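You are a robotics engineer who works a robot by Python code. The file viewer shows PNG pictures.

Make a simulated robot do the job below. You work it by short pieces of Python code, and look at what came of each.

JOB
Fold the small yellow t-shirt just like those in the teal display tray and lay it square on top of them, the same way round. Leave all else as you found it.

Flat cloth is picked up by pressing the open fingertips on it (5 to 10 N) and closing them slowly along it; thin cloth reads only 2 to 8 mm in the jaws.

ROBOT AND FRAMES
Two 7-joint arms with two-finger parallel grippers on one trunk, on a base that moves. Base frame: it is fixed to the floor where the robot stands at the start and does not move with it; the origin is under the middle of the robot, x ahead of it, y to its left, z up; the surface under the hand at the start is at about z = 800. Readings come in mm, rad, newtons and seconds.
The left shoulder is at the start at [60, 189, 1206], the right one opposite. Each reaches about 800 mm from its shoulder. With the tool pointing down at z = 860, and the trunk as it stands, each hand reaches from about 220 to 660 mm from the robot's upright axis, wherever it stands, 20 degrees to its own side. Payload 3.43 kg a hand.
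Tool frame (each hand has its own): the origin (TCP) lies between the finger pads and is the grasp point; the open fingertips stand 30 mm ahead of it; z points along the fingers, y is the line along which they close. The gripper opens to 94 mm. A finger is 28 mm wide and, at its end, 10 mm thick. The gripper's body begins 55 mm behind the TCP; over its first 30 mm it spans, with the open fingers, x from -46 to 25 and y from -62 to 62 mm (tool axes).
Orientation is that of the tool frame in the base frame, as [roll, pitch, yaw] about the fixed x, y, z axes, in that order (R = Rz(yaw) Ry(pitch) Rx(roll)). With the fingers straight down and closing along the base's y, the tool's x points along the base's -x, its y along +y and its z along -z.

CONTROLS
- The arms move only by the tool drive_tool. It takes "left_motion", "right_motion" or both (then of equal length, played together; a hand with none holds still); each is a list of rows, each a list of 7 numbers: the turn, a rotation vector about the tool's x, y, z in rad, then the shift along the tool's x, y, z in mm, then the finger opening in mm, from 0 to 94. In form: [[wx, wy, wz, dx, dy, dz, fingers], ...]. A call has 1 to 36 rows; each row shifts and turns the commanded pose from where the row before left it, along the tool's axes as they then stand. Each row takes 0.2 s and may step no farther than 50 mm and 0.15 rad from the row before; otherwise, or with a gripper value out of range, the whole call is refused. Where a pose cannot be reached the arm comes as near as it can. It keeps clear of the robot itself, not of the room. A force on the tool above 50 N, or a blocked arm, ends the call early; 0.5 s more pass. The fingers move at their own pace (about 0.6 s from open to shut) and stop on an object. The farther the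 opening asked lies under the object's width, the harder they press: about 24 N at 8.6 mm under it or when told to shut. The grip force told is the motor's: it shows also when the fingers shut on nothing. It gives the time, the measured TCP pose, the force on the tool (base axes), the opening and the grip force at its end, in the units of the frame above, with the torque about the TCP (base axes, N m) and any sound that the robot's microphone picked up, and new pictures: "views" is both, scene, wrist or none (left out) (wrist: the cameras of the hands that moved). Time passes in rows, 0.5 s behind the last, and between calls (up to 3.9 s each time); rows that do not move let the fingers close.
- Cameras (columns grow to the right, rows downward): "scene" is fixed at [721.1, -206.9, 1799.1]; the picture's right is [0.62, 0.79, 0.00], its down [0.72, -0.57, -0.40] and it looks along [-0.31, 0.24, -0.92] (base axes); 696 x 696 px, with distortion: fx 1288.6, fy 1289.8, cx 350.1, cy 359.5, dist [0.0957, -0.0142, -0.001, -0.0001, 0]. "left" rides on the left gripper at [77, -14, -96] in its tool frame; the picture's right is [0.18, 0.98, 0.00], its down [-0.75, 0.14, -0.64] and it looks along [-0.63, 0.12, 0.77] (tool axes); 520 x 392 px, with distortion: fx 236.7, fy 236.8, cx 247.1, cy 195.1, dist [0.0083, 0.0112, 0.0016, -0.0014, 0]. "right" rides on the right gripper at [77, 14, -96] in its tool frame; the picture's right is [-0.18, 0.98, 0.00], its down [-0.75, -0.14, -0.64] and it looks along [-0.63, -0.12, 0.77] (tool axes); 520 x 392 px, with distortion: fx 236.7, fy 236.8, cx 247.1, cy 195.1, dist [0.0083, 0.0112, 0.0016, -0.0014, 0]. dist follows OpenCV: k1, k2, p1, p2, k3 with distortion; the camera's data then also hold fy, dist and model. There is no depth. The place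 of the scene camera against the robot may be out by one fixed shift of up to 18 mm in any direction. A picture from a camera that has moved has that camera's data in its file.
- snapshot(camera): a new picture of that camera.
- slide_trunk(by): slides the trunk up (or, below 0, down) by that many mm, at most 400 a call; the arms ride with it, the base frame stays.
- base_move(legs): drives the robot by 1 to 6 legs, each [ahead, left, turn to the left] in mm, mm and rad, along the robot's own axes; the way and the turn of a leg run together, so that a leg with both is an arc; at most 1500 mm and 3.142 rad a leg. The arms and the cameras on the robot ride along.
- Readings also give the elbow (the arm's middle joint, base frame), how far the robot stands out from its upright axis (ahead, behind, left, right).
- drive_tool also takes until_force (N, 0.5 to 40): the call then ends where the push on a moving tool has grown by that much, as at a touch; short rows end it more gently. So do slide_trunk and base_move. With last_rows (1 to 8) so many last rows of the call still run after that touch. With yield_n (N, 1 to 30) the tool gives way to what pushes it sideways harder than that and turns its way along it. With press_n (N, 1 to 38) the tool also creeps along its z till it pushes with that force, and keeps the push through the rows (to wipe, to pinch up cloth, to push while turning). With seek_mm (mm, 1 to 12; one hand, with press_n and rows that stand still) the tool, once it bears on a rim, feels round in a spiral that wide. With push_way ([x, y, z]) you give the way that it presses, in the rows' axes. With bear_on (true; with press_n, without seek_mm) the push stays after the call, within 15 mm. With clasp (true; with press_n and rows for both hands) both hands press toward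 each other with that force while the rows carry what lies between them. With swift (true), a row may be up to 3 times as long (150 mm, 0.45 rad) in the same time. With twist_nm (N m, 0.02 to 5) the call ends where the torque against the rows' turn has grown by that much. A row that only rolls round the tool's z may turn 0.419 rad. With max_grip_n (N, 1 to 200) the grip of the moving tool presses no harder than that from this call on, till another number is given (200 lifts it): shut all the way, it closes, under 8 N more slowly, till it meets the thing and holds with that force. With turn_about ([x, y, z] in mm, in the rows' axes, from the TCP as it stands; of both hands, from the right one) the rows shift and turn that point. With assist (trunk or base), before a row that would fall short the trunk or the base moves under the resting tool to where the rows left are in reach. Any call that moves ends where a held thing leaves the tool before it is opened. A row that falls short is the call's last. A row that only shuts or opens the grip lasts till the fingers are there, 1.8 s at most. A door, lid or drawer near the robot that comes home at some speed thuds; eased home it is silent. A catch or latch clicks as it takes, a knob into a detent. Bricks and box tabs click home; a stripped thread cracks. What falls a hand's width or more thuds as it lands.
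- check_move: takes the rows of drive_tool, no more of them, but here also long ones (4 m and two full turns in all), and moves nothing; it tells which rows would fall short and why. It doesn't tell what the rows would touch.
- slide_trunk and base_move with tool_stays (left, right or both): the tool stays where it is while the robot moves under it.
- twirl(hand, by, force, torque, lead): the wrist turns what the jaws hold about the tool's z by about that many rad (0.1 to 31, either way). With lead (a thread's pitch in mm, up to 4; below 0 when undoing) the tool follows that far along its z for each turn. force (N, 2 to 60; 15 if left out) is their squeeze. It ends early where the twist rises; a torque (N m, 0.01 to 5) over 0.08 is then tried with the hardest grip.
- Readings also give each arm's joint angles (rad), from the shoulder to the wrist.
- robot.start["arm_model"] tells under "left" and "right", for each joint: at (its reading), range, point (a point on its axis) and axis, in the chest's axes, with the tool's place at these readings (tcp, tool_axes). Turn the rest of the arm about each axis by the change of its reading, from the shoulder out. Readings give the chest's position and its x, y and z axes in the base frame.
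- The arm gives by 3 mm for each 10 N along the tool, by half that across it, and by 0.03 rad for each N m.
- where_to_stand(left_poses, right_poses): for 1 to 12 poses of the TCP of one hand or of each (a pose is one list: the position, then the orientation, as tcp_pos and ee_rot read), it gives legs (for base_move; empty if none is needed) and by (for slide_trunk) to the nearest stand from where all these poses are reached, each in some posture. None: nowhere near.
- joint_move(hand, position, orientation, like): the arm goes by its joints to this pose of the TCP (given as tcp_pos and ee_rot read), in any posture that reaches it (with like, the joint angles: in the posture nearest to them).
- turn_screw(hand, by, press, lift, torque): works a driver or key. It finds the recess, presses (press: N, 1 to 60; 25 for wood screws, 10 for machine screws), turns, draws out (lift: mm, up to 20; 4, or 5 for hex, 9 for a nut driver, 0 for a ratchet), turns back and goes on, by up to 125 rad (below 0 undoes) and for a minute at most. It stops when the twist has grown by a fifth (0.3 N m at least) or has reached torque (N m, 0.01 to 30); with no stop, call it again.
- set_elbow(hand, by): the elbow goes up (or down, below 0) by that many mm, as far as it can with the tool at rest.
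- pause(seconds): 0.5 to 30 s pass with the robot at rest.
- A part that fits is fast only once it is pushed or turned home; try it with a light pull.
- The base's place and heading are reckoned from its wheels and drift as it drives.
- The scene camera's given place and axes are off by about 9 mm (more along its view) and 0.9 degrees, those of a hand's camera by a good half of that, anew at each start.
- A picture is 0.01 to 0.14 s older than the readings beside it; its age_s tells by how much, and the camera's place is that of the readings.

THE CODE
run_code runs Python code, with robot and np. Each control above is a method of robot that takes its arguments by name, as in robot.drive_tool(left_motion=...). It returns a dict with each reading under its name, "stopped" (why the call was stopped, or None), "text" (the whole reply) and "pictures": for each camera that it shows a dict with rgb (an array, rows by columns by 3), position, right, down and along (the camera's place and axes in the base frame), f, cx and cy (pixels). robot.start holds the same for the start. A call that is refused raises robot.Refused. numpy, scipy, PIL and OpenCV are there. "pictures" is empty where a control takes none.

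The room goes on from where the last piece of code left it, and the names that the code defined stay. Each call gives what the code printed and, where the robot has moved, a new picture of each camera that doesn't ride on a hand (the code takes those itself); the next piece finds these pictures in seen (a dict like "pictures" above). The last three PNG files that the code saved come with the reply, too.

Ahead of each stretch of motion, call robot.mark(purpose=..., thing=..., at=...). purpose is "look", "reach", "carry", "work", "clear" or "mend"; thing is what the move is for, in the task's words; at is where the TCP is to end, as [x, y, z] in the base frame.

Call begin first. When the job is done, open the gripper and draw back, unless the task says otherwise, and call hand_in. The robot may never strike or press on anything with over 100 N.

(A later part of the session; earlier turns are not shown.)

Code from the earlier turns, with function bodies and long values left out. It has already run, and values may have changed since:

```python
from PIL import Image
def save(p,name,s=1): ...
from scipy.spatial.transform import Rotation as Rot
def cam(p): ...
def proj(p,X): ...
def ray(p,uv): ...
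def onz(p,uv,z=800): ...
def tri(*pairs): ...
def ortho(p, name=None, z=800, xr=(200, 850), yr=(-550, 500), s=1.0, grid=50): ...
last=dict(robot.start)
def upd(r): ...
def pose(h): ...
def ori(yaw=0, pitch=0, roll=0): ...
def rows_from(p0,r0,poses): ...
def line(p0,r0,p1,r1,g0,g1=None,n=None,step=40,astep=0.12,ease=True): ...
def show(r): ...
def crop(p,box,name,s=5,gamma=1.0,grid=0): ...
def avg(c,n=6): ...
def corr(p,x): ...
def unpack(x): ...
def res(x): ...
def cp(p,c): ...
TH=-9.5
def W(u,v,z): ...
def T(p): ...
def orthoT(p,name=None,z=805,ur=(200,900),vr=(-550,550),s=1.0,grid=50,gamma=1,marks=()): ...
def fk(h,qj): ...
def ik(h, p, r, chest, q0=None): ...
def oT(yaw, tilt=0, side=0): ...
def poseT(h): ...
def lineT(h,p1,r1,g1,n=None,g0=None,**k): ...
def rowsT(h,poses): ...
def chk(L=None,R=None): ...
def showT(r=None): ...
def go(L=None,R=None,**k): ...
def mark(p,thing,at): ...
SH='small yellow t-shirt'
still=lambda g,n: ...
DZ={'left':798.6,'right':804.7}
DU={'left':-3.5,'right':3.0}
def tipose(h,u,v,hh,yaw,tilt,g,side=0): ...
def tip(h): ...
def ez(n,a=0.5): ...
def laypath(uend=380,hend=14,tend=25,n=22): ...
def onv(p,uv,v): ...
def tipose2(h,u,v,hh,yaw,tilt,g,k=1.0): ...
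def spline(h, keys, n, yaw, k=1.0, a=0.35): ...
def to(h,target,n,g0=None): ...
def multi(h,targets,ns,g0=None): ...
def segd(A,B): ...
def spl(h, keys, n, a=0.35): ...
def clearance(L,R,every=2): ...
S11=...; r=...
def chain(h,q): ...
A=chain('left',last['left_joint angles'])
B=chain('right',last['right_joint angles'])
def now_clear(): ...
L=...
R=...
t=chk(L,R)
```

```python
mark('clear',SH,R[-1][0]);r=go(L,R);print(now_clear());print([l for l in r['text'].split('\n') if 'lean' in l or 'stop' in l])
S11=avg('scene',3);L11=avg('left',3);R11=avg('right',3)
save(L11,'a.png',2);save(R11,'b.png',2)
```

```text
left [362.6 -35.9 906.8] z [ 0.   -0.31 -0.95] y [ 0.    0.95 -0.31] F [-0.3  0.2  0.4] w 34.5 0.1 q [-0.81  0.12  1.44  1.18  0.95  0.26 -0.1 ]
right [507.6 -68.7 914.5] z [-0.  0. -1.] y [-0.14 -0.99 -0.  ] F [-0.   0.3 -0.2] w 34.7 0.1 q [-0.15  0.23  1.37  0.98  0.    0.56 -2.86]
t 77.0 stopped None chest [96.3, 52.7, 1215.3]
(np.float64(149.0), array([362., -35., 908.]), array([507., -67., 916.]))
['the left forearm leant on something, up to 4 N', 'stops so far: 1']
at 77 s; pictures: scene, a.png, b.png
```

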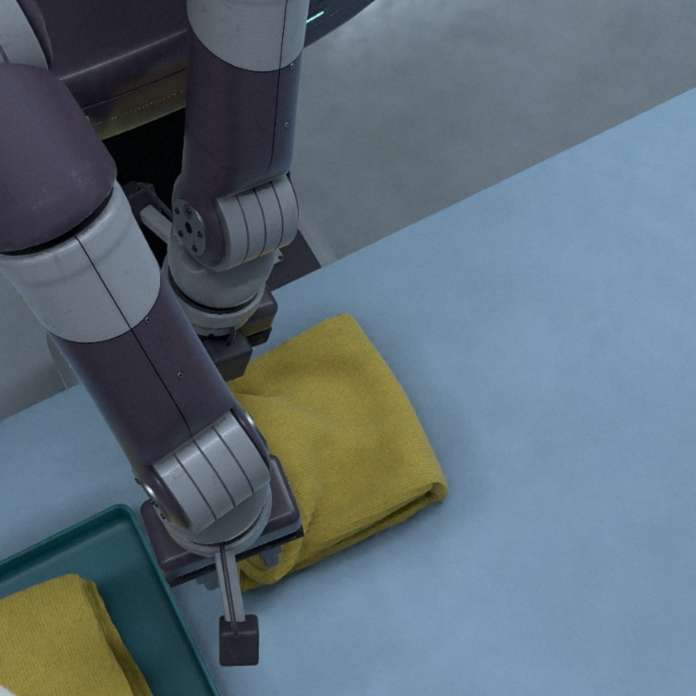

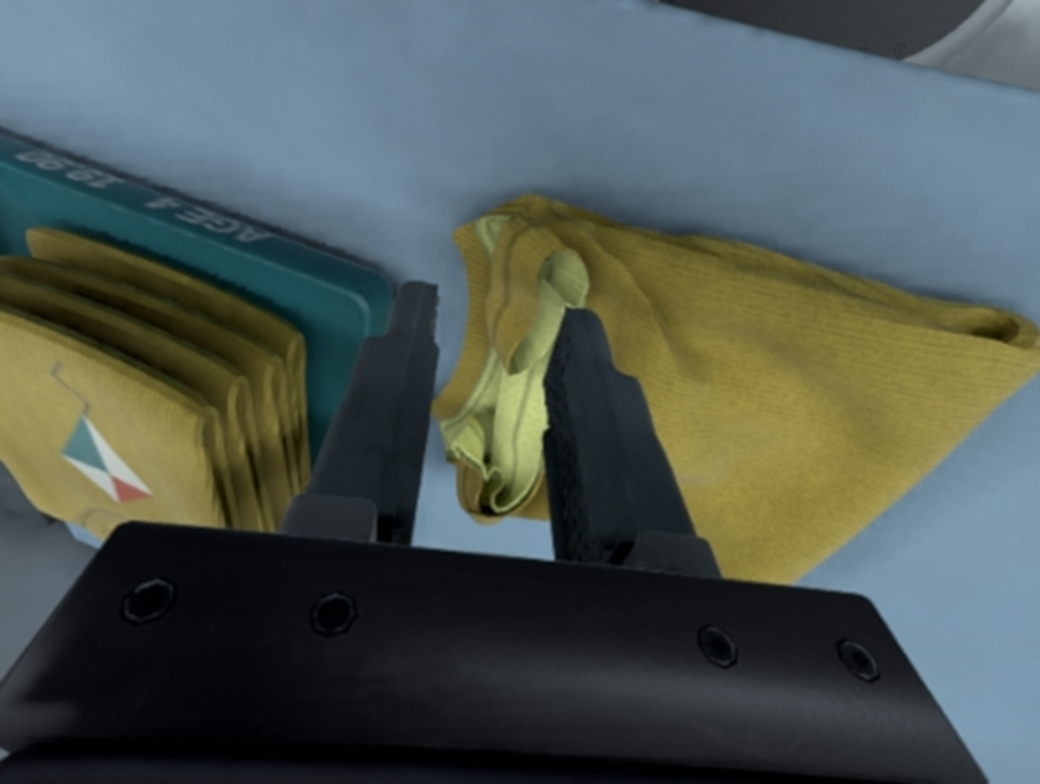

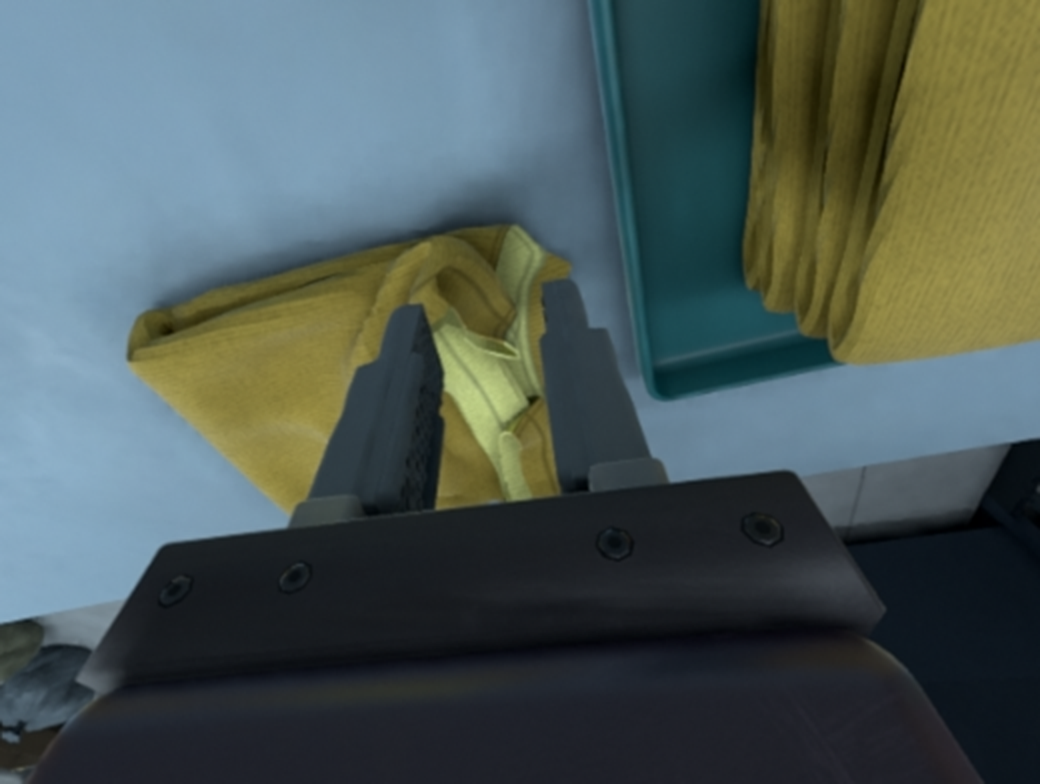

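```python
def clr(Ls,Rs,ch,ql=None,qr=None,pr_=True):
    ql=last['left_joint angles'] if ql is None else ql;qr=last['right_joint angles'] if qr is None else qr
    out=[]
    for (pl,rl,_),(pr,rr,_) in zip(Ls,Rs):
        ql,e1=ik('left',pl,rl,ch,ql);qr,e2=ik('right',pr,rr,ch,qr)
        A=np.vstack([fk('left',ql)[2][1:],fk('left',ql)[0]])+ch;B=np.vstack([fk('right',qr)[2][1:],fk('right',qr)[0]])+ch
        d=segd(A[:-1],B[:-1])[0];out.append(d)
        if pr_:print(pl.round(),pr.round(),round(e1),round(e2),ql.round(2),qr.round(2),d)
    return ql,qr
pl,rl=poseT('left');pr,rr=poseT('right')
ql=qr=None
for b in(68,30,-10,-40,-70):
    ql,qr=clr([(pl,rl,0)],[(pr,rr,0)],np.array([87,b,1212.]),ql,qr)
def pair(cu,cv,hh,ang,tl,g,sp=(6,10),half=65.5):
    # the two hands on a line through (cu,cv); ang=0: line along u (left near), ang=-90: line along v (left on the left)
    Rz=Rot.from_euler('z',ang,degrees=True);out=[]
    for h,s,yaw,spl_ in(('left',-1,0,sp[0]),('right',1,180,-sp[1])):
        r=Rz*Rot.from_euler('x',tl,degrees=True)*Rot.from_euler('y',-spl_,degrees=True)*ori(yaw)
        c=np.array([cu,cv,0])+Rz.apply([s*half,0,0])
        k=np.cos(np.radians(ang))
        out.append((c+[DU[h],0,DZ[h]+hh]-r.apply([0,0,30]),r,g))
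    return out
ch=np.array([87,-70,1212.])
keys=[(432,100,80,0,0),(432,100,10,0,0),(432,80,120,0,0),(440,40,230,0,0),(480,-20,300,-30,8),(560,-120,310,-60,16),(650,-220,310,-85,22),(700,-262,300,-90,25),(600,-262,210,-90,22),(470,-262,100,-90,18)]
PP=[pair(*k,0) for k in keys]
clr([p[0] for p in PP],[p[1] for p in PP],ch,ql,qr);
```

```text
[363. -36. 907.] [508. -69. 914.] 0 0 [-0.81  0.13  1.43  1.19  0.94  0.27 -0.09] [-0.14  0.22  1.37  0.99  0.    0.57 -2.86] 164.0
[363. -36. 907.] [508. -69. 914.] 0 0 [-0.72 -0.02  1.57  1.22  0.98  0.28 -0.21] [-0.24  0.25  1.35  0.96  0.    0.58 -2.76] 164.0
[363. -36. 907.] [508. -69. 914.] 0 0 [-0.61 -0.12  1.64  1.29  1.04  0.3  -0.39] [-0.34  0.3   1.32  0.92  0.    0.6  -2.66] 164.0
[363. -36. 907.] [508. -69. 914.] 0 0 [-0.51 -0.16  1.64  1.37  1.12  0.31 -0.57] [-0.42  0.34  1.29  0.89  0.    0.63 -2.59] 164.0
[363. -36. 907.] [508. -69. 914.] 0 0 [-0.4  -0.19  1.64  1.43  1.15  0.32 -0.72] [-0.48  0.4   1.25  0.84  0.    0.66 -2.52] 164.0
[360. 100. 908.] [506. 100. 914.] 0 1 [-0.1  -0.29  1.6   1.68 -0.16  0.06  0.26] [-0.74  1.36 -0.21  1.18  0.15  0.94 -2.5 ] 152.0
[360. 100. 838.] [506. 100. 844.] 0 0 [-0.1   0.08  1.64  1.44  0.08 -0.12  0.02] [-0.74  1.55 -0.2   1.01  0.15  0.91 -2.51] 134.0
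[360.  80. 948.] [506.  80. 954.] 0 0 [-0.2  -0.02  1.06  2.06  0.31 -0.07 -0.11] [-0.71  1.23 -0.21  1.32  0.14  0.94 -2.53] 136.0
[ 368.   40. 1058.] [ 514.   40. 1064.] 0 17 [-0.37 -0.29  0.8   2.16 -0.1   0.38  0.46] [-0.64  0.91 -0.21  1.58  0.13  0.94 -2.58] 151.0
[ 415.   11. 1128.] [ 542.  -59. 1134.] 0 4 [-0.47 -0.24  0.63  1.99 -0.22  0.67  0.11] [-0.37  0.67 -0.21  1.75  0.28  0.94 -2.43] 172.0
[ 515.  -65. 1137.] [ 591. -185. 1143.] 0 0 [-0.56  0.09  0.53  1.64 -0.31  0.67 -0.28] [-0.04  0.6  -0.2   1.84  0.41  0.78 -2.36] 180.0
[ 629. -153. 1136.] [ 648. -291. 1142.] 0 0 [-0.56  0.54  0.34  1.19 -0.22  0.72 -0.8 ] [ 0.17  0.67 -0.21  1.76  0.45  0.65 -2.19] 178.0
[ 684. -193. 1126.] [ 691. -333. 1131.] 0 0 [-0.57  0.84  0.2   0.89 -0.19  0.8  -0.92] [ 0.23  0.8  -0.23  1.59  0.46  0.64 -2.17] 177.0
[ 585. -193. 1036.] [ 592. -333. 1042.] 0 0 [-0.67  0.59  0.5   1.24 -0.34  0.47 -0.64] [ 0.29  0.61  0.08  1.92  0.92  0.35 -2.73] 177.0
[ 457. -193.  927.] [ 464. -333.  933.] 0 0 [-0.86  0.39  1.08  1.17 -0.66  0.27 -0.11] [ 0.4  -0.12  1.53  1.34  1.04  0.33 -2.98] 177.0
at 77 s; pictures: none, as the robot has not moved
```

```python
for b in(-40,-70):
    ch=np.array([87,b,1212.]);print(b)
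    keys=[(432,100,80,0,0),(432,100,10,0,0),(432,80,120,0,0),(445,30,230,-5,0),(490,-30,300,-35,8),(560,-120,310,-62,16),(650,-220,310,-85,22),(700,-262,300,-90,25),(600,-262,210,-90,18),(470,-262,100,-90,10)]
    PP=[pair(*k,0,sp=(7,0)) for k in keys]
    clr([p[0] for p in PP],[p[1] for p in PP],ch,[-0.1,0.08,1.5,1.5,0,-0.1,0],[-0.74,0.9,0.6,0.8,0,0.7,-2.4])
```

```text
-40
[359. 100. 908.] [500. 100. 915.] 0 0 [-0.25 -0.02  1.31  1.85  0.26 -0.12 -0.01] [-0.75  0.83  0.67  0.91  0.    0.73 -2.4 ] 114.0
[359. 100. 838.] [500. 100. 845.] 0 0 [-0.25  0.24  1.45  1.57  0.13 -0.23  0.12] [-0.75  1.04  0.64  0.8   0.    0.66 -2.4 ] 98.0
[359.  80. 948.] [500.  80. 955.] 0 0 [-0.35  0.06  0.98  2.09  0.38 -0.11 -0.03] [-0.72  0.68  0.69  1.03  0.    0.75 -2.43] 110.0
[ 373.   36. 1058.] [ 513.   24. 1065.] 0 0 [-0.5  -0.22  0.76  2.13 -0.13  0.37  0.53] [-0.6   0.38  0.66  1.2   0.    0.9  -2.45] 136.0
[ 427.    6. 1128.] [ 544.  -71. 1134.] 0 0 [-0.55 -0.15  0.58  1.94 -0.22  0.65  0.1 ] [-0.34  0.14  0.66  1.35  0.11  0.88 -2.25] 145.0
[ 517.  -63. 1137.] [ 586. -182. 1144.] 0 0 [-0.61  0.15  0.48  1.62 -0.3   0.67 -0.27] [-0.05  0.08  0.69  1.39  0.17  0.74 -2.12] 153.0
[ 629. -152. 1136.] [ 648. -286. 1143.] 0 0 [-0.61  0.61  0.28  1.13 -0.21  0.74 -0.77] [ 0.15  0.24  0.64  1.24  0.14  0.66 -1.9 ] 152.0
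[ 684. -193. 1126.] [ 690. -328. 1132.] 0 0 [-0.61  0.94  0.12  0.8  -0.19  0.86 -0.9 ] [ 0.21  0.41  0.58  1.08  0.15  0.65 -1.88] 151.0
[ 587. -193. 1037.] [ 594. -328. 1043.] 0 0 [-0.7   0.73  0.37  1.16 -0.19  0.58 -0.75] [ 0.25  0.24  0.8   1.37  0.18  0.43 -1.98] 151.0
[ 461. -193.  928.] [ 468. -328.  934.] 0 0 [-0.85  0.69  0.59  1.37 -0.16  0.3  -0.59] [ 0.33  0.12  1.17  1.51  0.32  0.18 -2.21] 151.0
-70
[359. 100. 908.] [500. 100. 915.] 0 0 [-0.1  -0.1   1.39  1.82  0.13 -0.09 -0.03] [-0.79  0.92  0.6   0.82  0.    0.8  -2.35] 121.0
[359. 100. 838.] [500. 100. 845.] 0 0 [-0.1   0.18  1.51  1.54  0.05 -0.22  0.05] [-0.79  1.13  0.56  0.71  0.    0.74 -2.35] 108.0
[359.  80. 948.] [500.  80. 955.] 0 0 [-0.2  -0.03  1.08  2.06  0.27 -0.09 -0.07] [-0.76  0.76  0.62  0.95  0.    0.81 -2.38] 118.0
[ 373.   36. 1058.] [ 513.   24. 1065.] 0 0 [-0.38 -0.29  0.81  2.15 -0.1   0.37  0.38] [-0.66  0.46  0.61  1.14  0.    0.94 -2.4 ] 137.0
[ 427.    6. 1128.] [ 544.  -71. 1134.] 0 0 [-0.46 -0.22  0.63  1.96 -0.2   0.64 -0.01] [-0.41  0.19  0.63  1.31  0.09  0.89 -2.18] 149.0
[ 517.  -63. 1137.] [ 586. -182. 1144.] 0 0 [-0.54  0.07  0.55  1.65 -0.29  0.64 -0.35] [-0.13  0.09  0.68  1.39  0.15  0.73 -2.03] 154.0
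[ 629. -152. 1136.] [ 648. -286. 1143.] 0 0 [-0.56  0.53  0.36  1.19 -0.2   0.7  -0.82] [ 0.08  0.22  0.64  1.26  0.1   0.65 -1.81] 152.0
[ 684. -193. 1126.] [ 690. -328. 1132.] 0 0 [-0.56  0.82  0.22  0.89 -0.17  0.79 -0.94] [ 0.15  0.39  0.59  1.11  0.11  0.63 -1.79] 151.0
[ 587. -193. 1037.] [ 594. -328. 1043.] 0 0 [-0.65  0.63  0.45  1.22 -0.17  0.52 -0.81] [ 0.18  0.22  0.81  1.4   0.14  0.41 -1.86] 151.0
[ 461. -193.  928.] [ 468. -328.  934.] 0 0 [-0.8   0.6   0.67  1.41 -0.15  0.25 -0.64] [ 0.23  0.11  1.18  1.55  0.27  0.15 -2.07] 151.0
at 77 s; pictures: none, as the robot has not moved
```

```python
def planar(h,p,r,chest,hd,j3):
    # wrist centre and arm points for a given joint 3; chest position, heading hd (deg) in table axes
    Rz=Rot.from_euler('z',hd,degrees=True)
    S=chest+Rz.apply([58.2,188.8 if h=='left' else -188.8,0.5])
    Wc=p-r.apply([0,0,205.]);d=Wc-S;rho=np.hypot(*d[:2]);e=np.array([*d[:2]/rho,0])
    l1,l2,l3=158.7,162.4,273.5
    a=np.sqrt(l1*l1+l2*l2+2*l1*l2*np.cos(j3+0.22));D=np.hypot(rho,d[2])
    if D>a+l3-2 or D<abs(a-l3):return None
    ang=np.arctan2(rho,d[2])-np.arccos((a*a+D*D-l3*l3)/(2*a*D))
    a1=ang-np.arctan2(l2*np.sin(j3+0.22),l1+l2*np.cos(j3+0.22))
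    if a1<-0.29:return None
    z=np.array([0,0,1.]);P1_=S+l1*(np.sin(a1)*e+np.cos(a1)*z);E=S+a*(np.sin(ang)*e+np.cos(ang)*z)
    return np.array([S,P1_,E,Wc,p-r.apply([0,0,135.])])
print(planar('right',*poseT('right'),T(last['chest position']),0,1.37).round());print(chain('right',last['right_joint angles']).round())
def worst(key,chest,hd,sp):
    (pl,rl,_),(pr,rr,_)=pair(*key,0,sp=sp)
    As=[a for a in(planar('left',pl,rl,chest,hd,j) for j in(0.1,0.5,0.9,1.3,1.6)) if a is not None]
    Bs=[a for a in(planar('right',pr,rr,chest,hd,j) for j in(0.1,0.5,0.9,1.3,1.6)) if a is not None]
    if not As or not Bs:return -1
    if key[3]>-20: As=As[-3:]
    return int(min(segd(a,b)[0] for a in As for b in Bs))
keys=[(432,100,10,0,0),(432,80,120,0,0),(445,30,230,-5,0),(490,-30,300,-35,8),(700,-262,300,-90,25),(470,-262,100,-90,10)]
for cu,b,hd in[(87,-70,0),(60,-70,0),(60,-50,10),(80,-70,10),(80,-90,15),(70,-70,20),(87,-110,20)]:
    for sp in((7,0),(12,0)):
        print(cu,b,hd,sp,[worst(k,np.array([cu,b,1212.]),hd,sp) for k in keys])
```

```text
[[ 144. -121. 1216.]
 [ 180. -116. 1370.]
 [ 336.  -94. 1331.]
 [ 508.  -69. 1119.]
 [ 508.  -69. 1049.]]
[[ 144. -121. 1216.]
 [ 180. -116. 1370.]
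 [ 336.  -93. 1332.]
 [ 410.  -82. 1277.]
 [ 507.  -67. 1121.]
 [ 507.  -67. 1051.]
 [ 507.  -67.  916.]]
87 -70 0 (7, 0) [94, 108, 112, 139, 151, 151]
87 -70 0 (12, 0) [96, 110, 125, 157, 166, 166]
60 -70 0 (7, 0) [103, 112, 110, 136, 151, 151]
60 -70 0 (12, 0) [107, 118, 124, 153, 166, 166]
60 -50 10 (7, 0) [114, 113, 109, 133, -1, 151]
60 -50 10 (12, 0) [116, 126, 123, 150, -1, 166]
80 -70 10 (7, 0) [111, 119, 117, 140, 151, 151]
80 -70 10 (12, 0) [112, 130, 132, 157, 166, 166]
80 -90 15 (7, 0) [123, 124, 122, 145, 151, 151]
80 -90 15 (12, 0) [127, 138, 138, 164, 166, 166]
70 -70 20 (7, 0) [127, 126, 120, 144, -1, 151]
70 -70 20 (12, 0) [136, 139, 135, 163, -1, 166]
87 -110 20 (7, 0) [131, 131, 129, 152, 151, 151]
87 -110 20 (12, 0) [138, 145, 145, 171, 166, 166]
at 77 s; pictures: none, as the robot has not moved
```

```python
mark('reach',SH,[498,100,845])
r=upd(robot.base_move(legs=[[-26,-176,0.297]],tool_stays='both'));showT();print(now_clear());print([l for l in r['text'].split('\n') if 'lean' in l or 'stop' in l or 'robot x' in l])
print(T(last['chest position']))
```

```text
left [362.9 -33.2 906.5] z [ 0.   -0.31 -0.95] y [-0.01  0.95 -0.31] F [-0.1 -0.2  0. ] w 34.5 0.0 q [-0.51 -0.07  1.64  1.2   0.82  0.43 -0.54]
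right [507.5 -65.9 914.9] z [ 0.   -0.01 -1.  ] y [-0.14 -0.99  0.01] F [-0.2  0.6  0.1] w 34.7 0.0 q [-0.29  0.25  1.35  0.98 -0.01  0.56 -2.4 ]
t 81.5 stopped None chest [67.6, -120.2, 1215.3]
(np.float64(148.0), array([ 372., -117.,  908.]), array([ 501., -190.,  916.]))
['robot x, y, heading: [65.6, -121.9, 0.128]', 'stops so far: 1']
[  86.51162889 -107.39431115 1215.3       ]
at 81 s; pictures: scene
```

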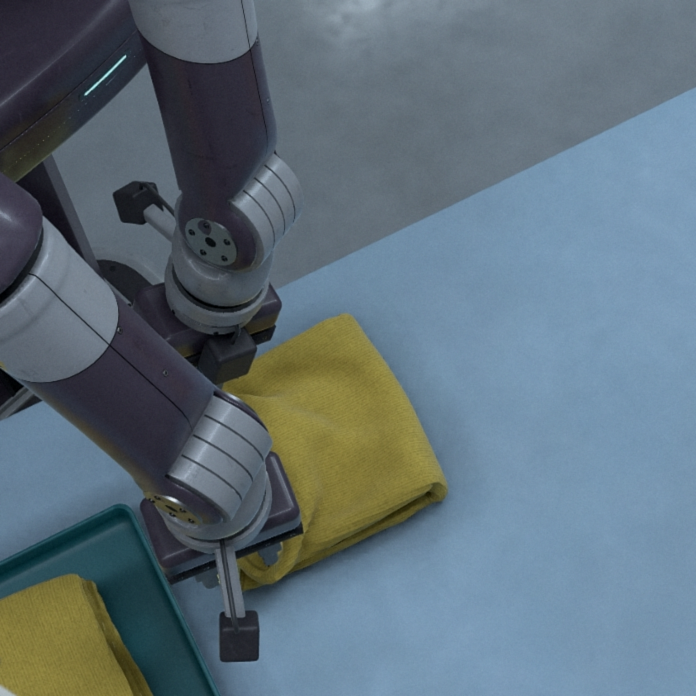

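```python
def HDR(): return Rot.from_euler('z',np.degrees(last['robot x, y, heading'][2])-TH,degrees=True)
def chain(h,q):
    a=fk(h,q);return HDR().apply(np.vstack([a[2][1:],a[0]]))+T(last['chest position'])
def clearance(L,R,every=2):
    ql=last['left_joint angles'];qr=last['right_joint angles'];ch=T(last['chest position']);H=HDR().inv()
    for (pl,rl,_),(pr,rr,_) in list(zip(L,R))[every-1::every]:
        ql,e1=ik('left',H.apply(pl-ch),H*rl,np.zeros(3),ql);qr,e2=ik('right',H.apply(pr-ch),H*rr,np.zeros(3),qr)
        print(pl.round(),round(e1),round(e2),ql.round(2),qr.round(2),segd(chain('left',ql)[:-1],chain('right',qr)[:-1])[0])
def now_clear():
    return segd(chain('left',last['left_joint angles'])[:-1],chain('right',last['right_joint angles'])[:-1])[0]
def notes(r): print(now_clear(),[l for l in r['text'].split('\n') if 'lean' in l or 'stop' in l or 'sound' in l or 'heard' in l])
print(now_clear(),tip('left'),tip('right'))
L=spl('left',[(0,366,-42,80,0,0,-18,34),(0.5,366,35,84,0,5,-8,44),(1,367,102,62,0,8,0,52)],9)
R=spl('right',[(0,505,-66,80,172,0,0,34),(0.5,501,18,84,176,0,0,44),(1,498,100,62,180,0,0,52)],9)
t=chk(L,R);clearance(L,R)
if 'every row' in t:
    mark('reach',SH,R[-1][0]);r=go(L,R);notes(r)
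    S12=avg('scene',3);L12=avg('left',3);R12=avg('right',3)
    Image.fromarray(np.hstack([L12['rgb'],R12['rgb']])).resize((1560,588),Image.LANCZOS).save('a.png')
    A=orthoT(cp(L12,'left'),None,z=813,ur=(300,560),vr=(-100,160),s=2.5,grid=20);B=orthoT(cp(R12,'right'),None,z=819,ur=(300,560),vr=(-100,160),s=2.5,grid=20)
    Image.fromarray(np.hstack([A,B])).save('b.png')
    orthoT(cp(S12,'scene'),'c.png',z=818,ur=(300,600),vr=(-140,250),s=2.6,grid=20)
```

```text
163.0 [366.47503181 -42.53503087  79.40035888] [504.60934958 -66.11399568  80.20060416]
left_motion 9 max step 17.8 0.047
right_motion 9 max step 21.7 0.018
every row is in reach
[361.  -5. 911.] 0 0 [-0.46 -0.11  1.6   1.29  0.72  0.36 -0.51] [-0.36  0.32  1.3   0.92  0.    0.61 -2.37] 163.0
[360.  30. 912.] 0 0 [-0.4  -0.13  1.56  1.39  0.62  0.26 -0.48] [-0.44  0.42  1.22  0.83  0.    0.67 -2.33] 161.0
[359.  64. 908.] 0 0 [-0.33 -0.09  1.51  1.47  0.51  0.16 -0.46] [-0.52  0.56  1.12  0.74  0.    0.73 -2.29] 159.0
[359.  92. 896.] 0 0 [-0.27 -0.    1.46  1.5   0.45  0.06 -0.47] [-0.57  0.72  1.01  0.63  0.    0.78 -2.26] 149.0
left [358.9 102.4 890.2] z [ 0.13 -0.   -0.99] y [-0.  1. -0.] F [-0.1 -0.2  0.2] w 52.4 0.2 q [-0.25  0.03  1.42  1.54  0.36  0.02 -0.4 ]
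right [501.6  99.4 896.4] z [ 0.01  0.   -1.  ] y [-0. -1. -0.] F [-0.4  0.3 -0.1] w 51.8 0.1 q [-0.59  0.75  1.    0.59 -0.    0.79 -2.25]
t 84.4 stopped None chest [67.6, -119.0, 1212.3]
145.0 ['stops so far: 1']
at 84 s; pictures: scene, a.png, b.png, c.png
```

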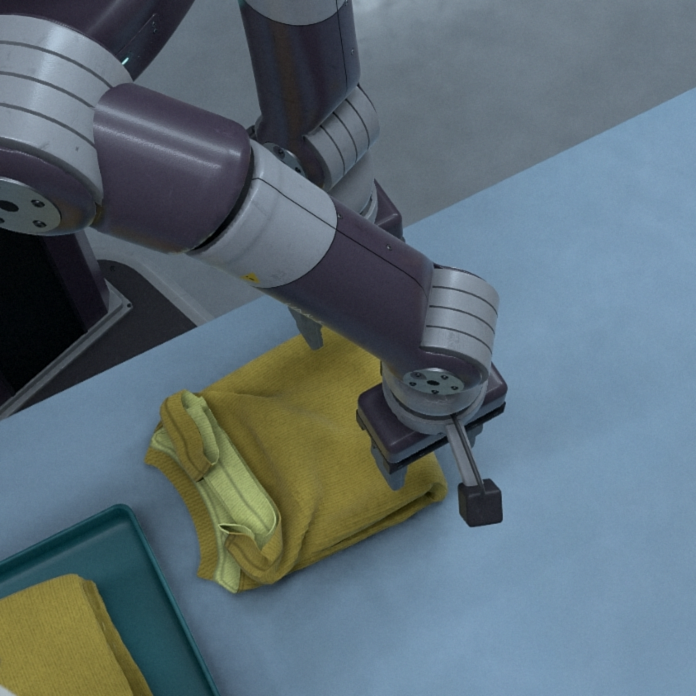

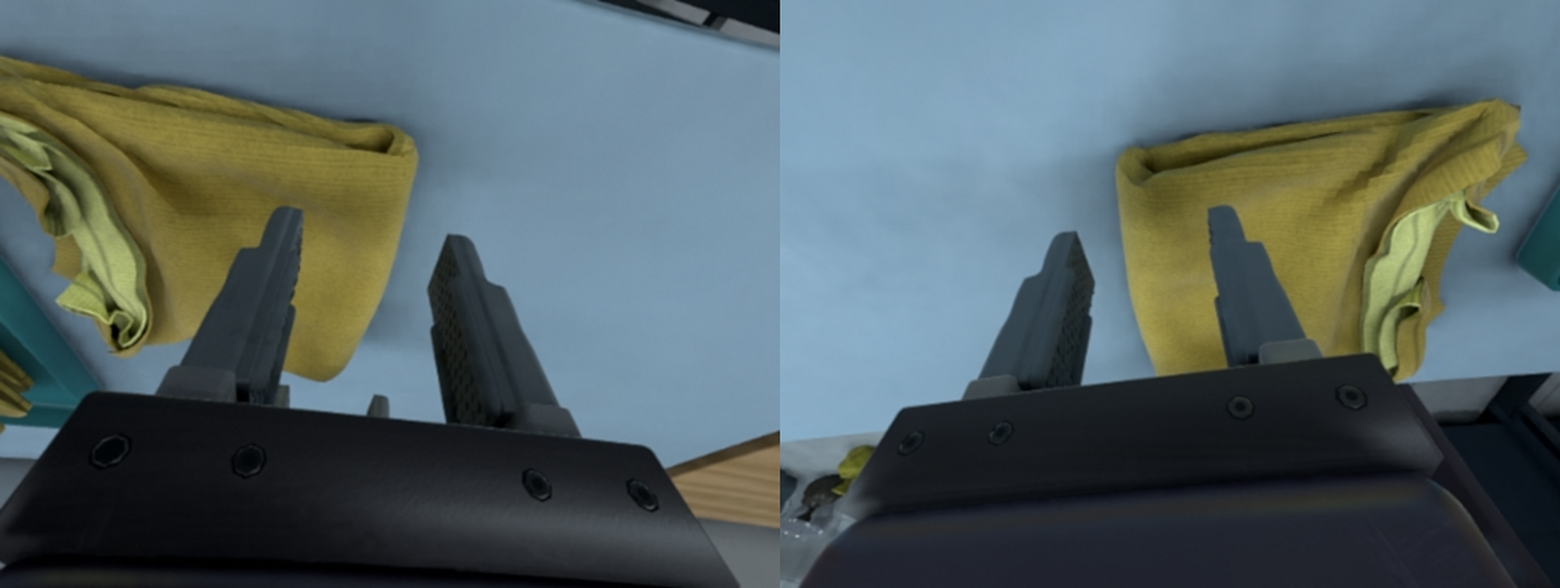

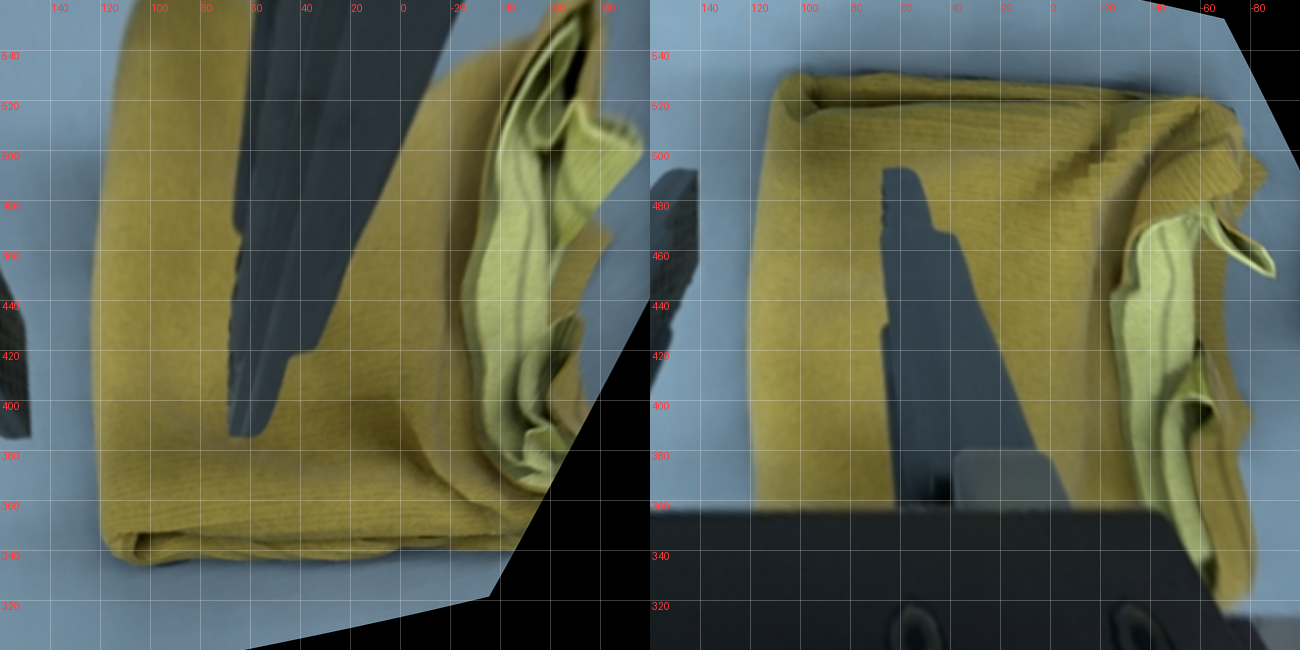

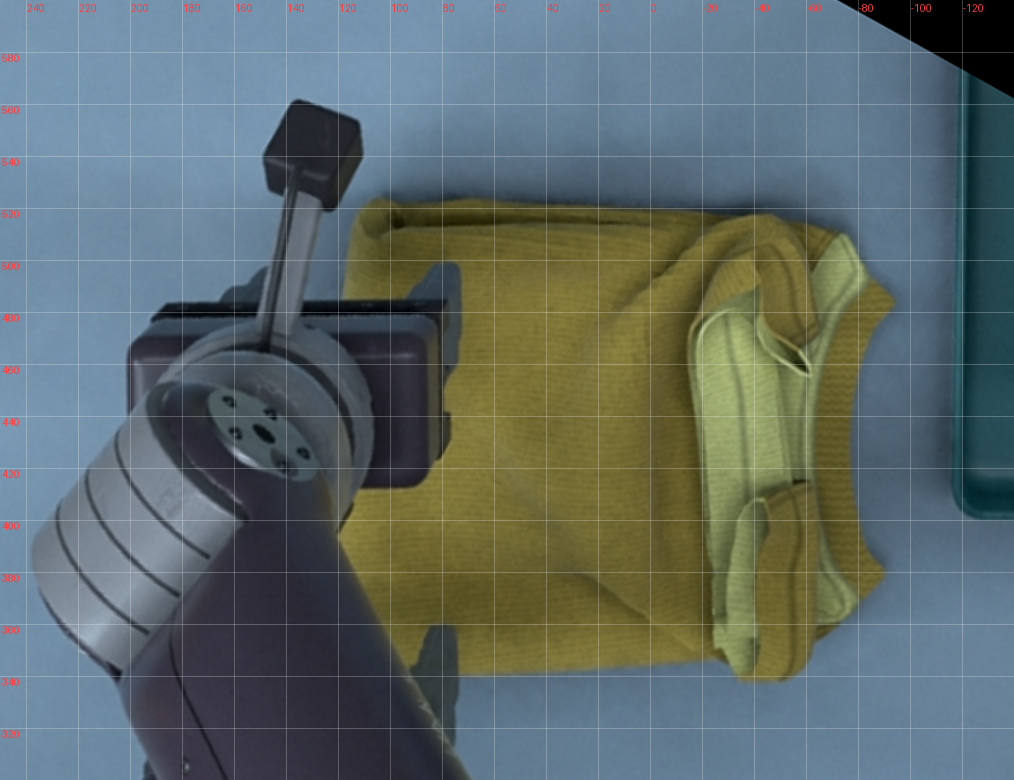

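```python
ch=T(last['chest position']);hd=np.degrees(last['robot x, y, heading'][2])-TH
for v in(0,-20,-40):
    for sp in((8,0),(14,0),(14,5),(18,5)):
        print(v,sp,worst((432,v,12,0,0),ch,hd,sp),worst((432,v,70,0,0),ch,hd,sp))
crop(S12,(130,370,330,610),'a.png',4,0.9)
crop(L12,(0,20,170,250),'b.png',4,0.8);crop(R12,(350,50,520,270),'c.png',4,0.8)
```

```text
0 (8, 0) 116 126
0 (14, 0) 115 135
0 (14, 5) 124 143
0 (18, 5) 118 146
-20 (8, 0) 115 125
-20 (14, 0) 117 134
-20 (14, 5) 125 141
-20 (18, 5) 119 144
-40 (8, 0) 115 125
-40 (14, 0) 119 134
-40 (14, 5) 126 140
-40 (18, 5) 121 143
at 84 s; pictures: a.png, b.png, c.png
```

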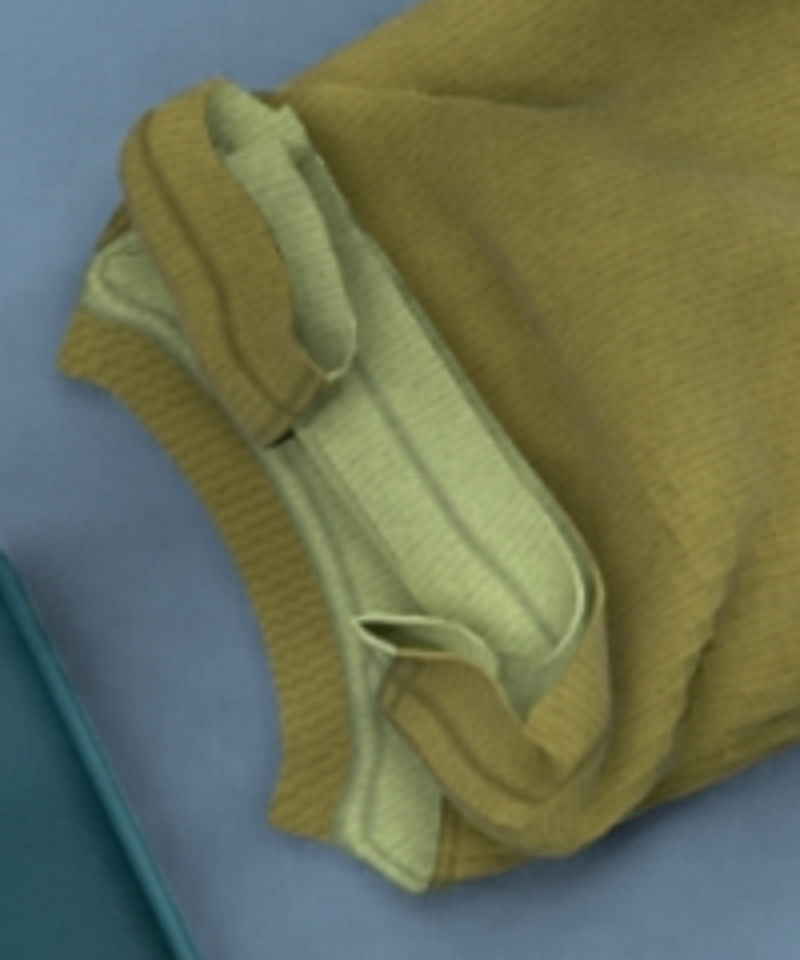

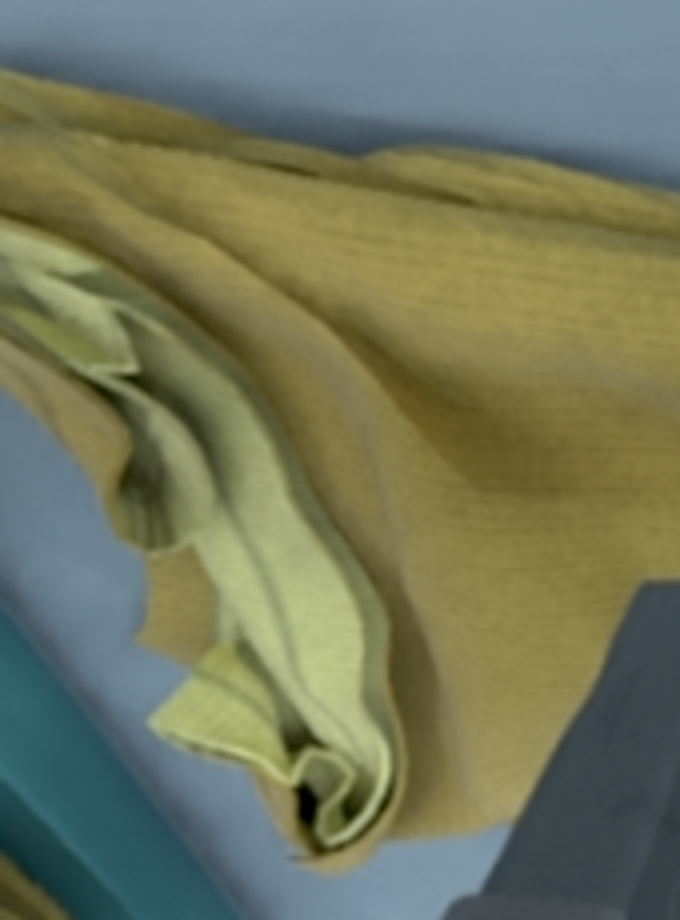

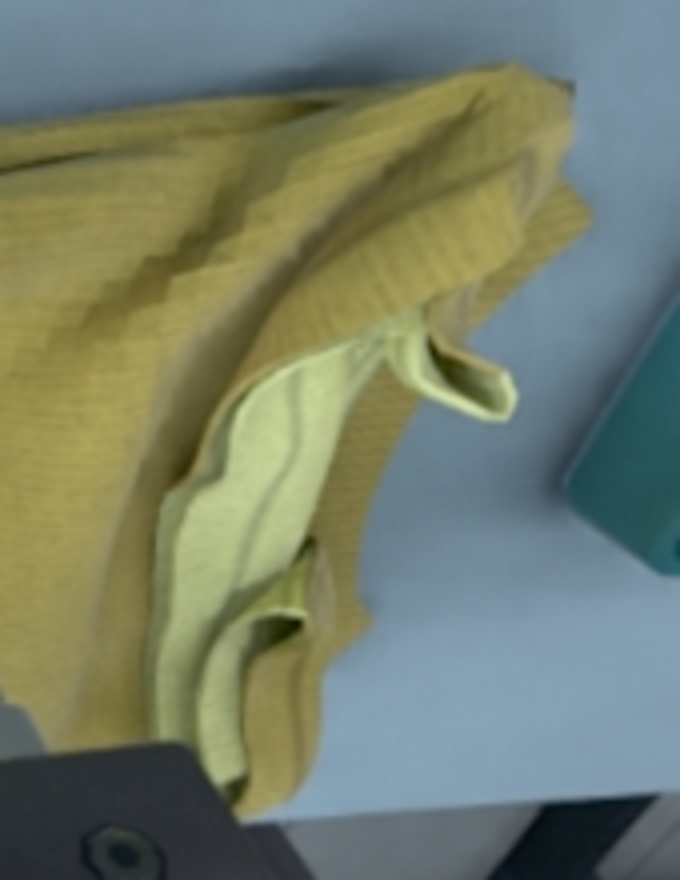

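```python
L=spl('left',[(0,367,102,62,0,8,0,52),(1,369,40,62,0,11,0,16),(1.6,370,6,42,0,12,0,6),(2.2,370,4,20,0,12,0,6)],10)
R=spl('right',[(0,498,100,62,180,0,0,52),(1,495,36,62,180,-4,0,16),(1.6,493,4,42,180,-5,0,6),(2.2,493,2,20,180,-5,0,6)],10)
t=chk(L,R);clearance(L,R)
if 'every row' in t:
    mark('mend',SH,R[-1][0]);r=go(L,R,views='wrist');notes(r)
    save(r['pictures']['left'],'a.png',2);save(r['pictures']['right'],'b.png',2)
```

```text
left_motion 10 max step 20.2 0.016
right_motion 10 max step 19.2 0.02
every row is in reach
[359.  79. 890.] 0 0 [-0.35  0.03  1.43  1.54  0.41 -0.02 -0.35] [-0.54  0.7   1.04  0.64  0.03  0.79 -2.33] 151.0
[360.  49. 890.] 0 0 [-0.47  0.06  1.39  1.57  0.48 -0.07 -0.31] [-0.49  0.62  1.11  0.7   0.07  0.76 -2.41] 153.0
[360.  15. 880.] 0 0 [-0.61  0.14  1.36  1.54  0.57 -0.12 -0.26] [-0.43  0.57  1.18  0.75  0.09  0.71 -2.48] 148.0
[360.   5. 862.] 0 0 [-0.65  0.2   1.41  1.45  0.58 -0.13 -0.22] [-0.41  0.61  1.19  0.74  0.09  0.68 -2.51] 144.0
[360.   4. 848.] 0 0 [-0.66  0.23  1.45  1.38  0.56 -0.14 -0.2 ] [-0.41  0.65  1.19  0.71  0.09  0.66 -2.51] 144.0
left [360.8   3.7 848. ] z [ 0.21  0.   -0.98] y [-0.  1.  0.] F [-0.3  0.   0.2] w 5.1 0.0 q [-0.66  0.23  1.42  1.42  0.55 -0.16 -0.18]
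right [498.    1.7 854.6] z [-0.09 -0.   -1.  ] y [ 0. -1.  0.] F [-0.3  0.4  0.2] w 6.0 0.0 q [-0.41  0.63  1.21  0.71  0.1   0.67 -2.52]
t 88.0 stopped None chest [67.5, -119.7, 1209.7]
142.0 ['stops so far: 1']
at 88 s; pictures: scene, a.png, b.png
```

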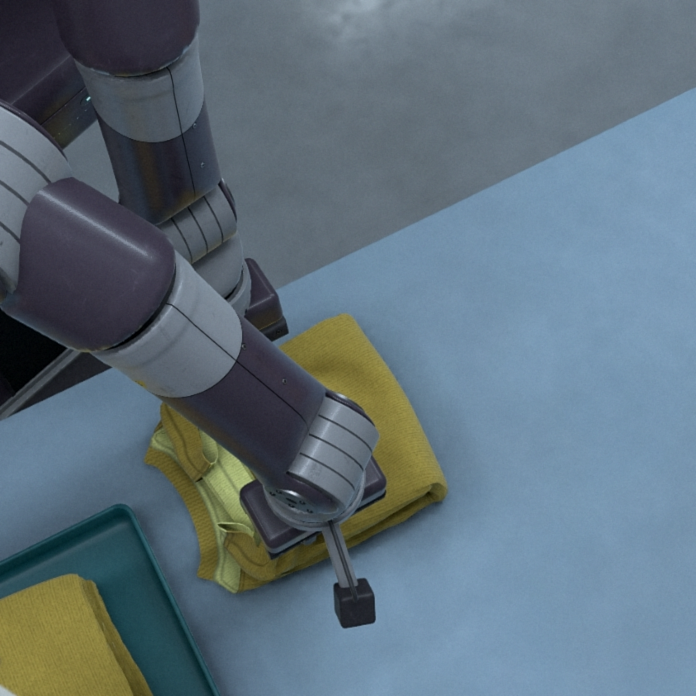

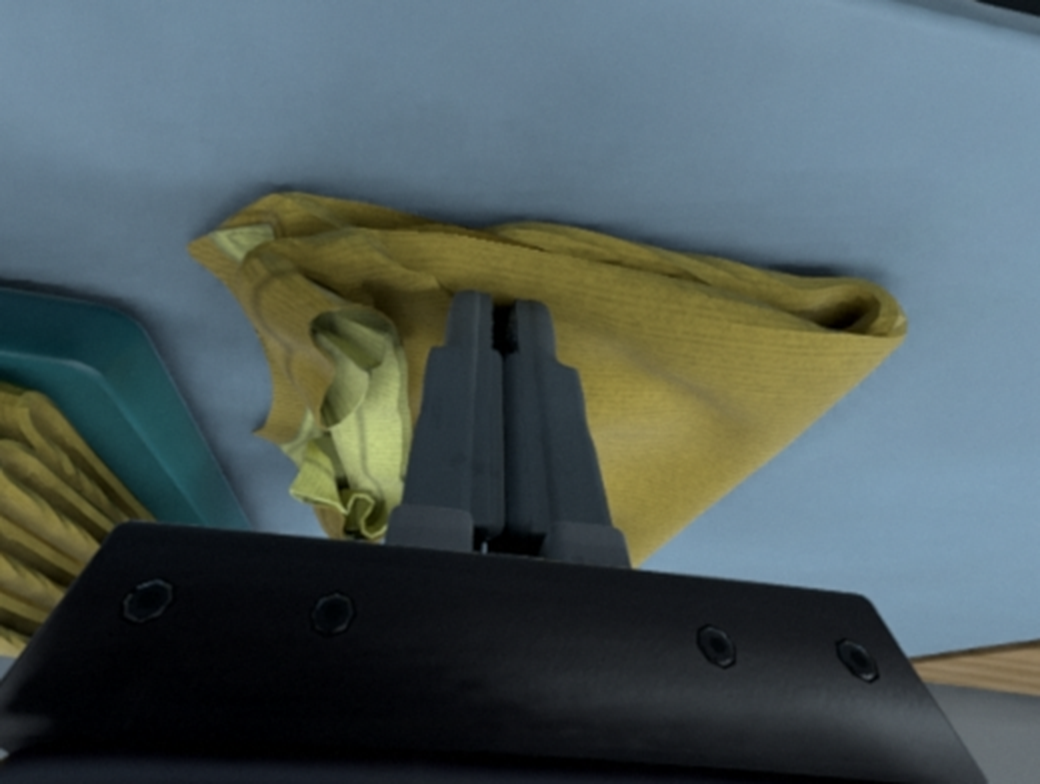

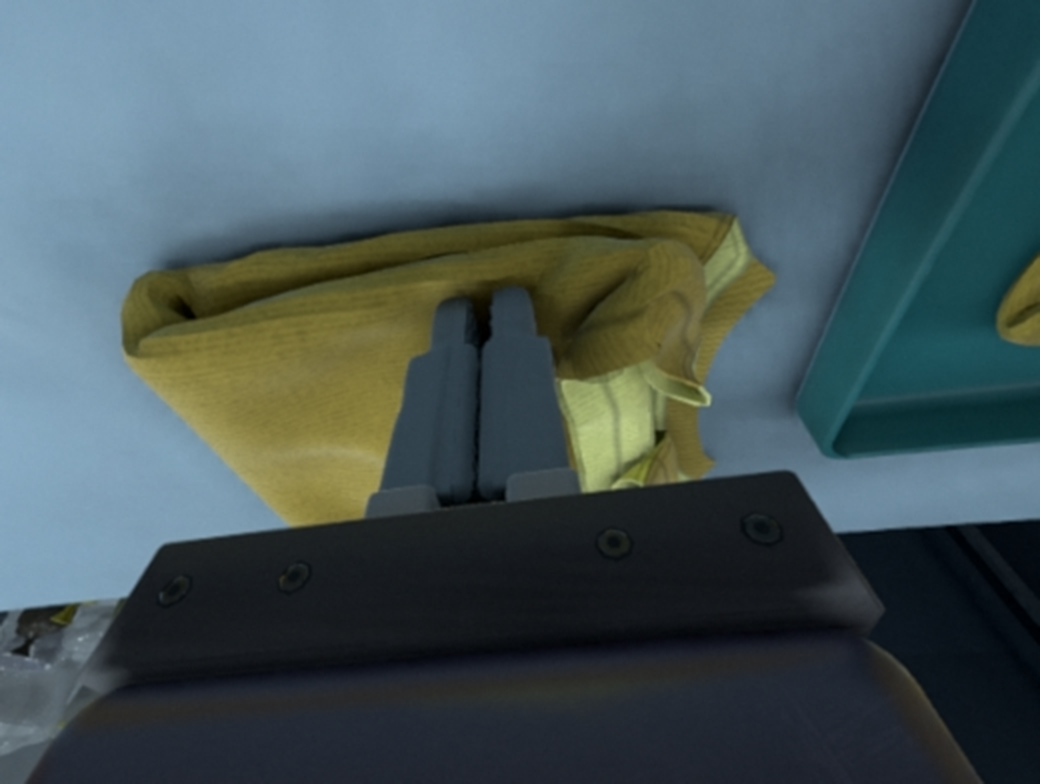

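```python
gs=[6,6,6,6,16,26,36,46,56,66,76,76]
dl=[0,0,0,0,3.5,5,5,5,5,5,5,1.5]
mark('mend',SH,[496,-33,845])
r=upd(robot.drive_tool(left_motion=[[0,0,0,0,-d,0,g] for d,g in zip(dl,gs)],right_motion=[[0,0,0,0,d,0,g] for d,g in zip(dl,gs)],press_n=4,views='wrist'));showT();notes(r)
print(tip('left'),tip('right'))
save(r['pictures']['left'],'a.png',2);save(r['pictures']['right'],'b.png',2)
```

```text
left [361.8 -31.1 841.3] z [ 0.22 -0.   -0.98] y [-0.  1. -0.] F [-0.1  0.8  1.5] w 76.1 0.1 q [-0.78  0.34  1.32  1.42  0.66 -0.17 -0.17]
right [497.5 -33.1 843.8] z [-0.09  0.   -1.  ] y [ 0. -1. -0.] F [-0.5  1.2  2.7] w 75.7 0.1 q [-0.35  0.58  1.27  0.76  0.1   0.6  -2.59]
t 90.7 stopped None chest [67.3, -119.9, 1209.7]
134.0 ['stops so far: 1']
[371.75598776 -31.11735694  13.40357006] [491.73695841 -33.04168776   9.22706326]
at 91 s; pictures: scene, a.png, b.png
```

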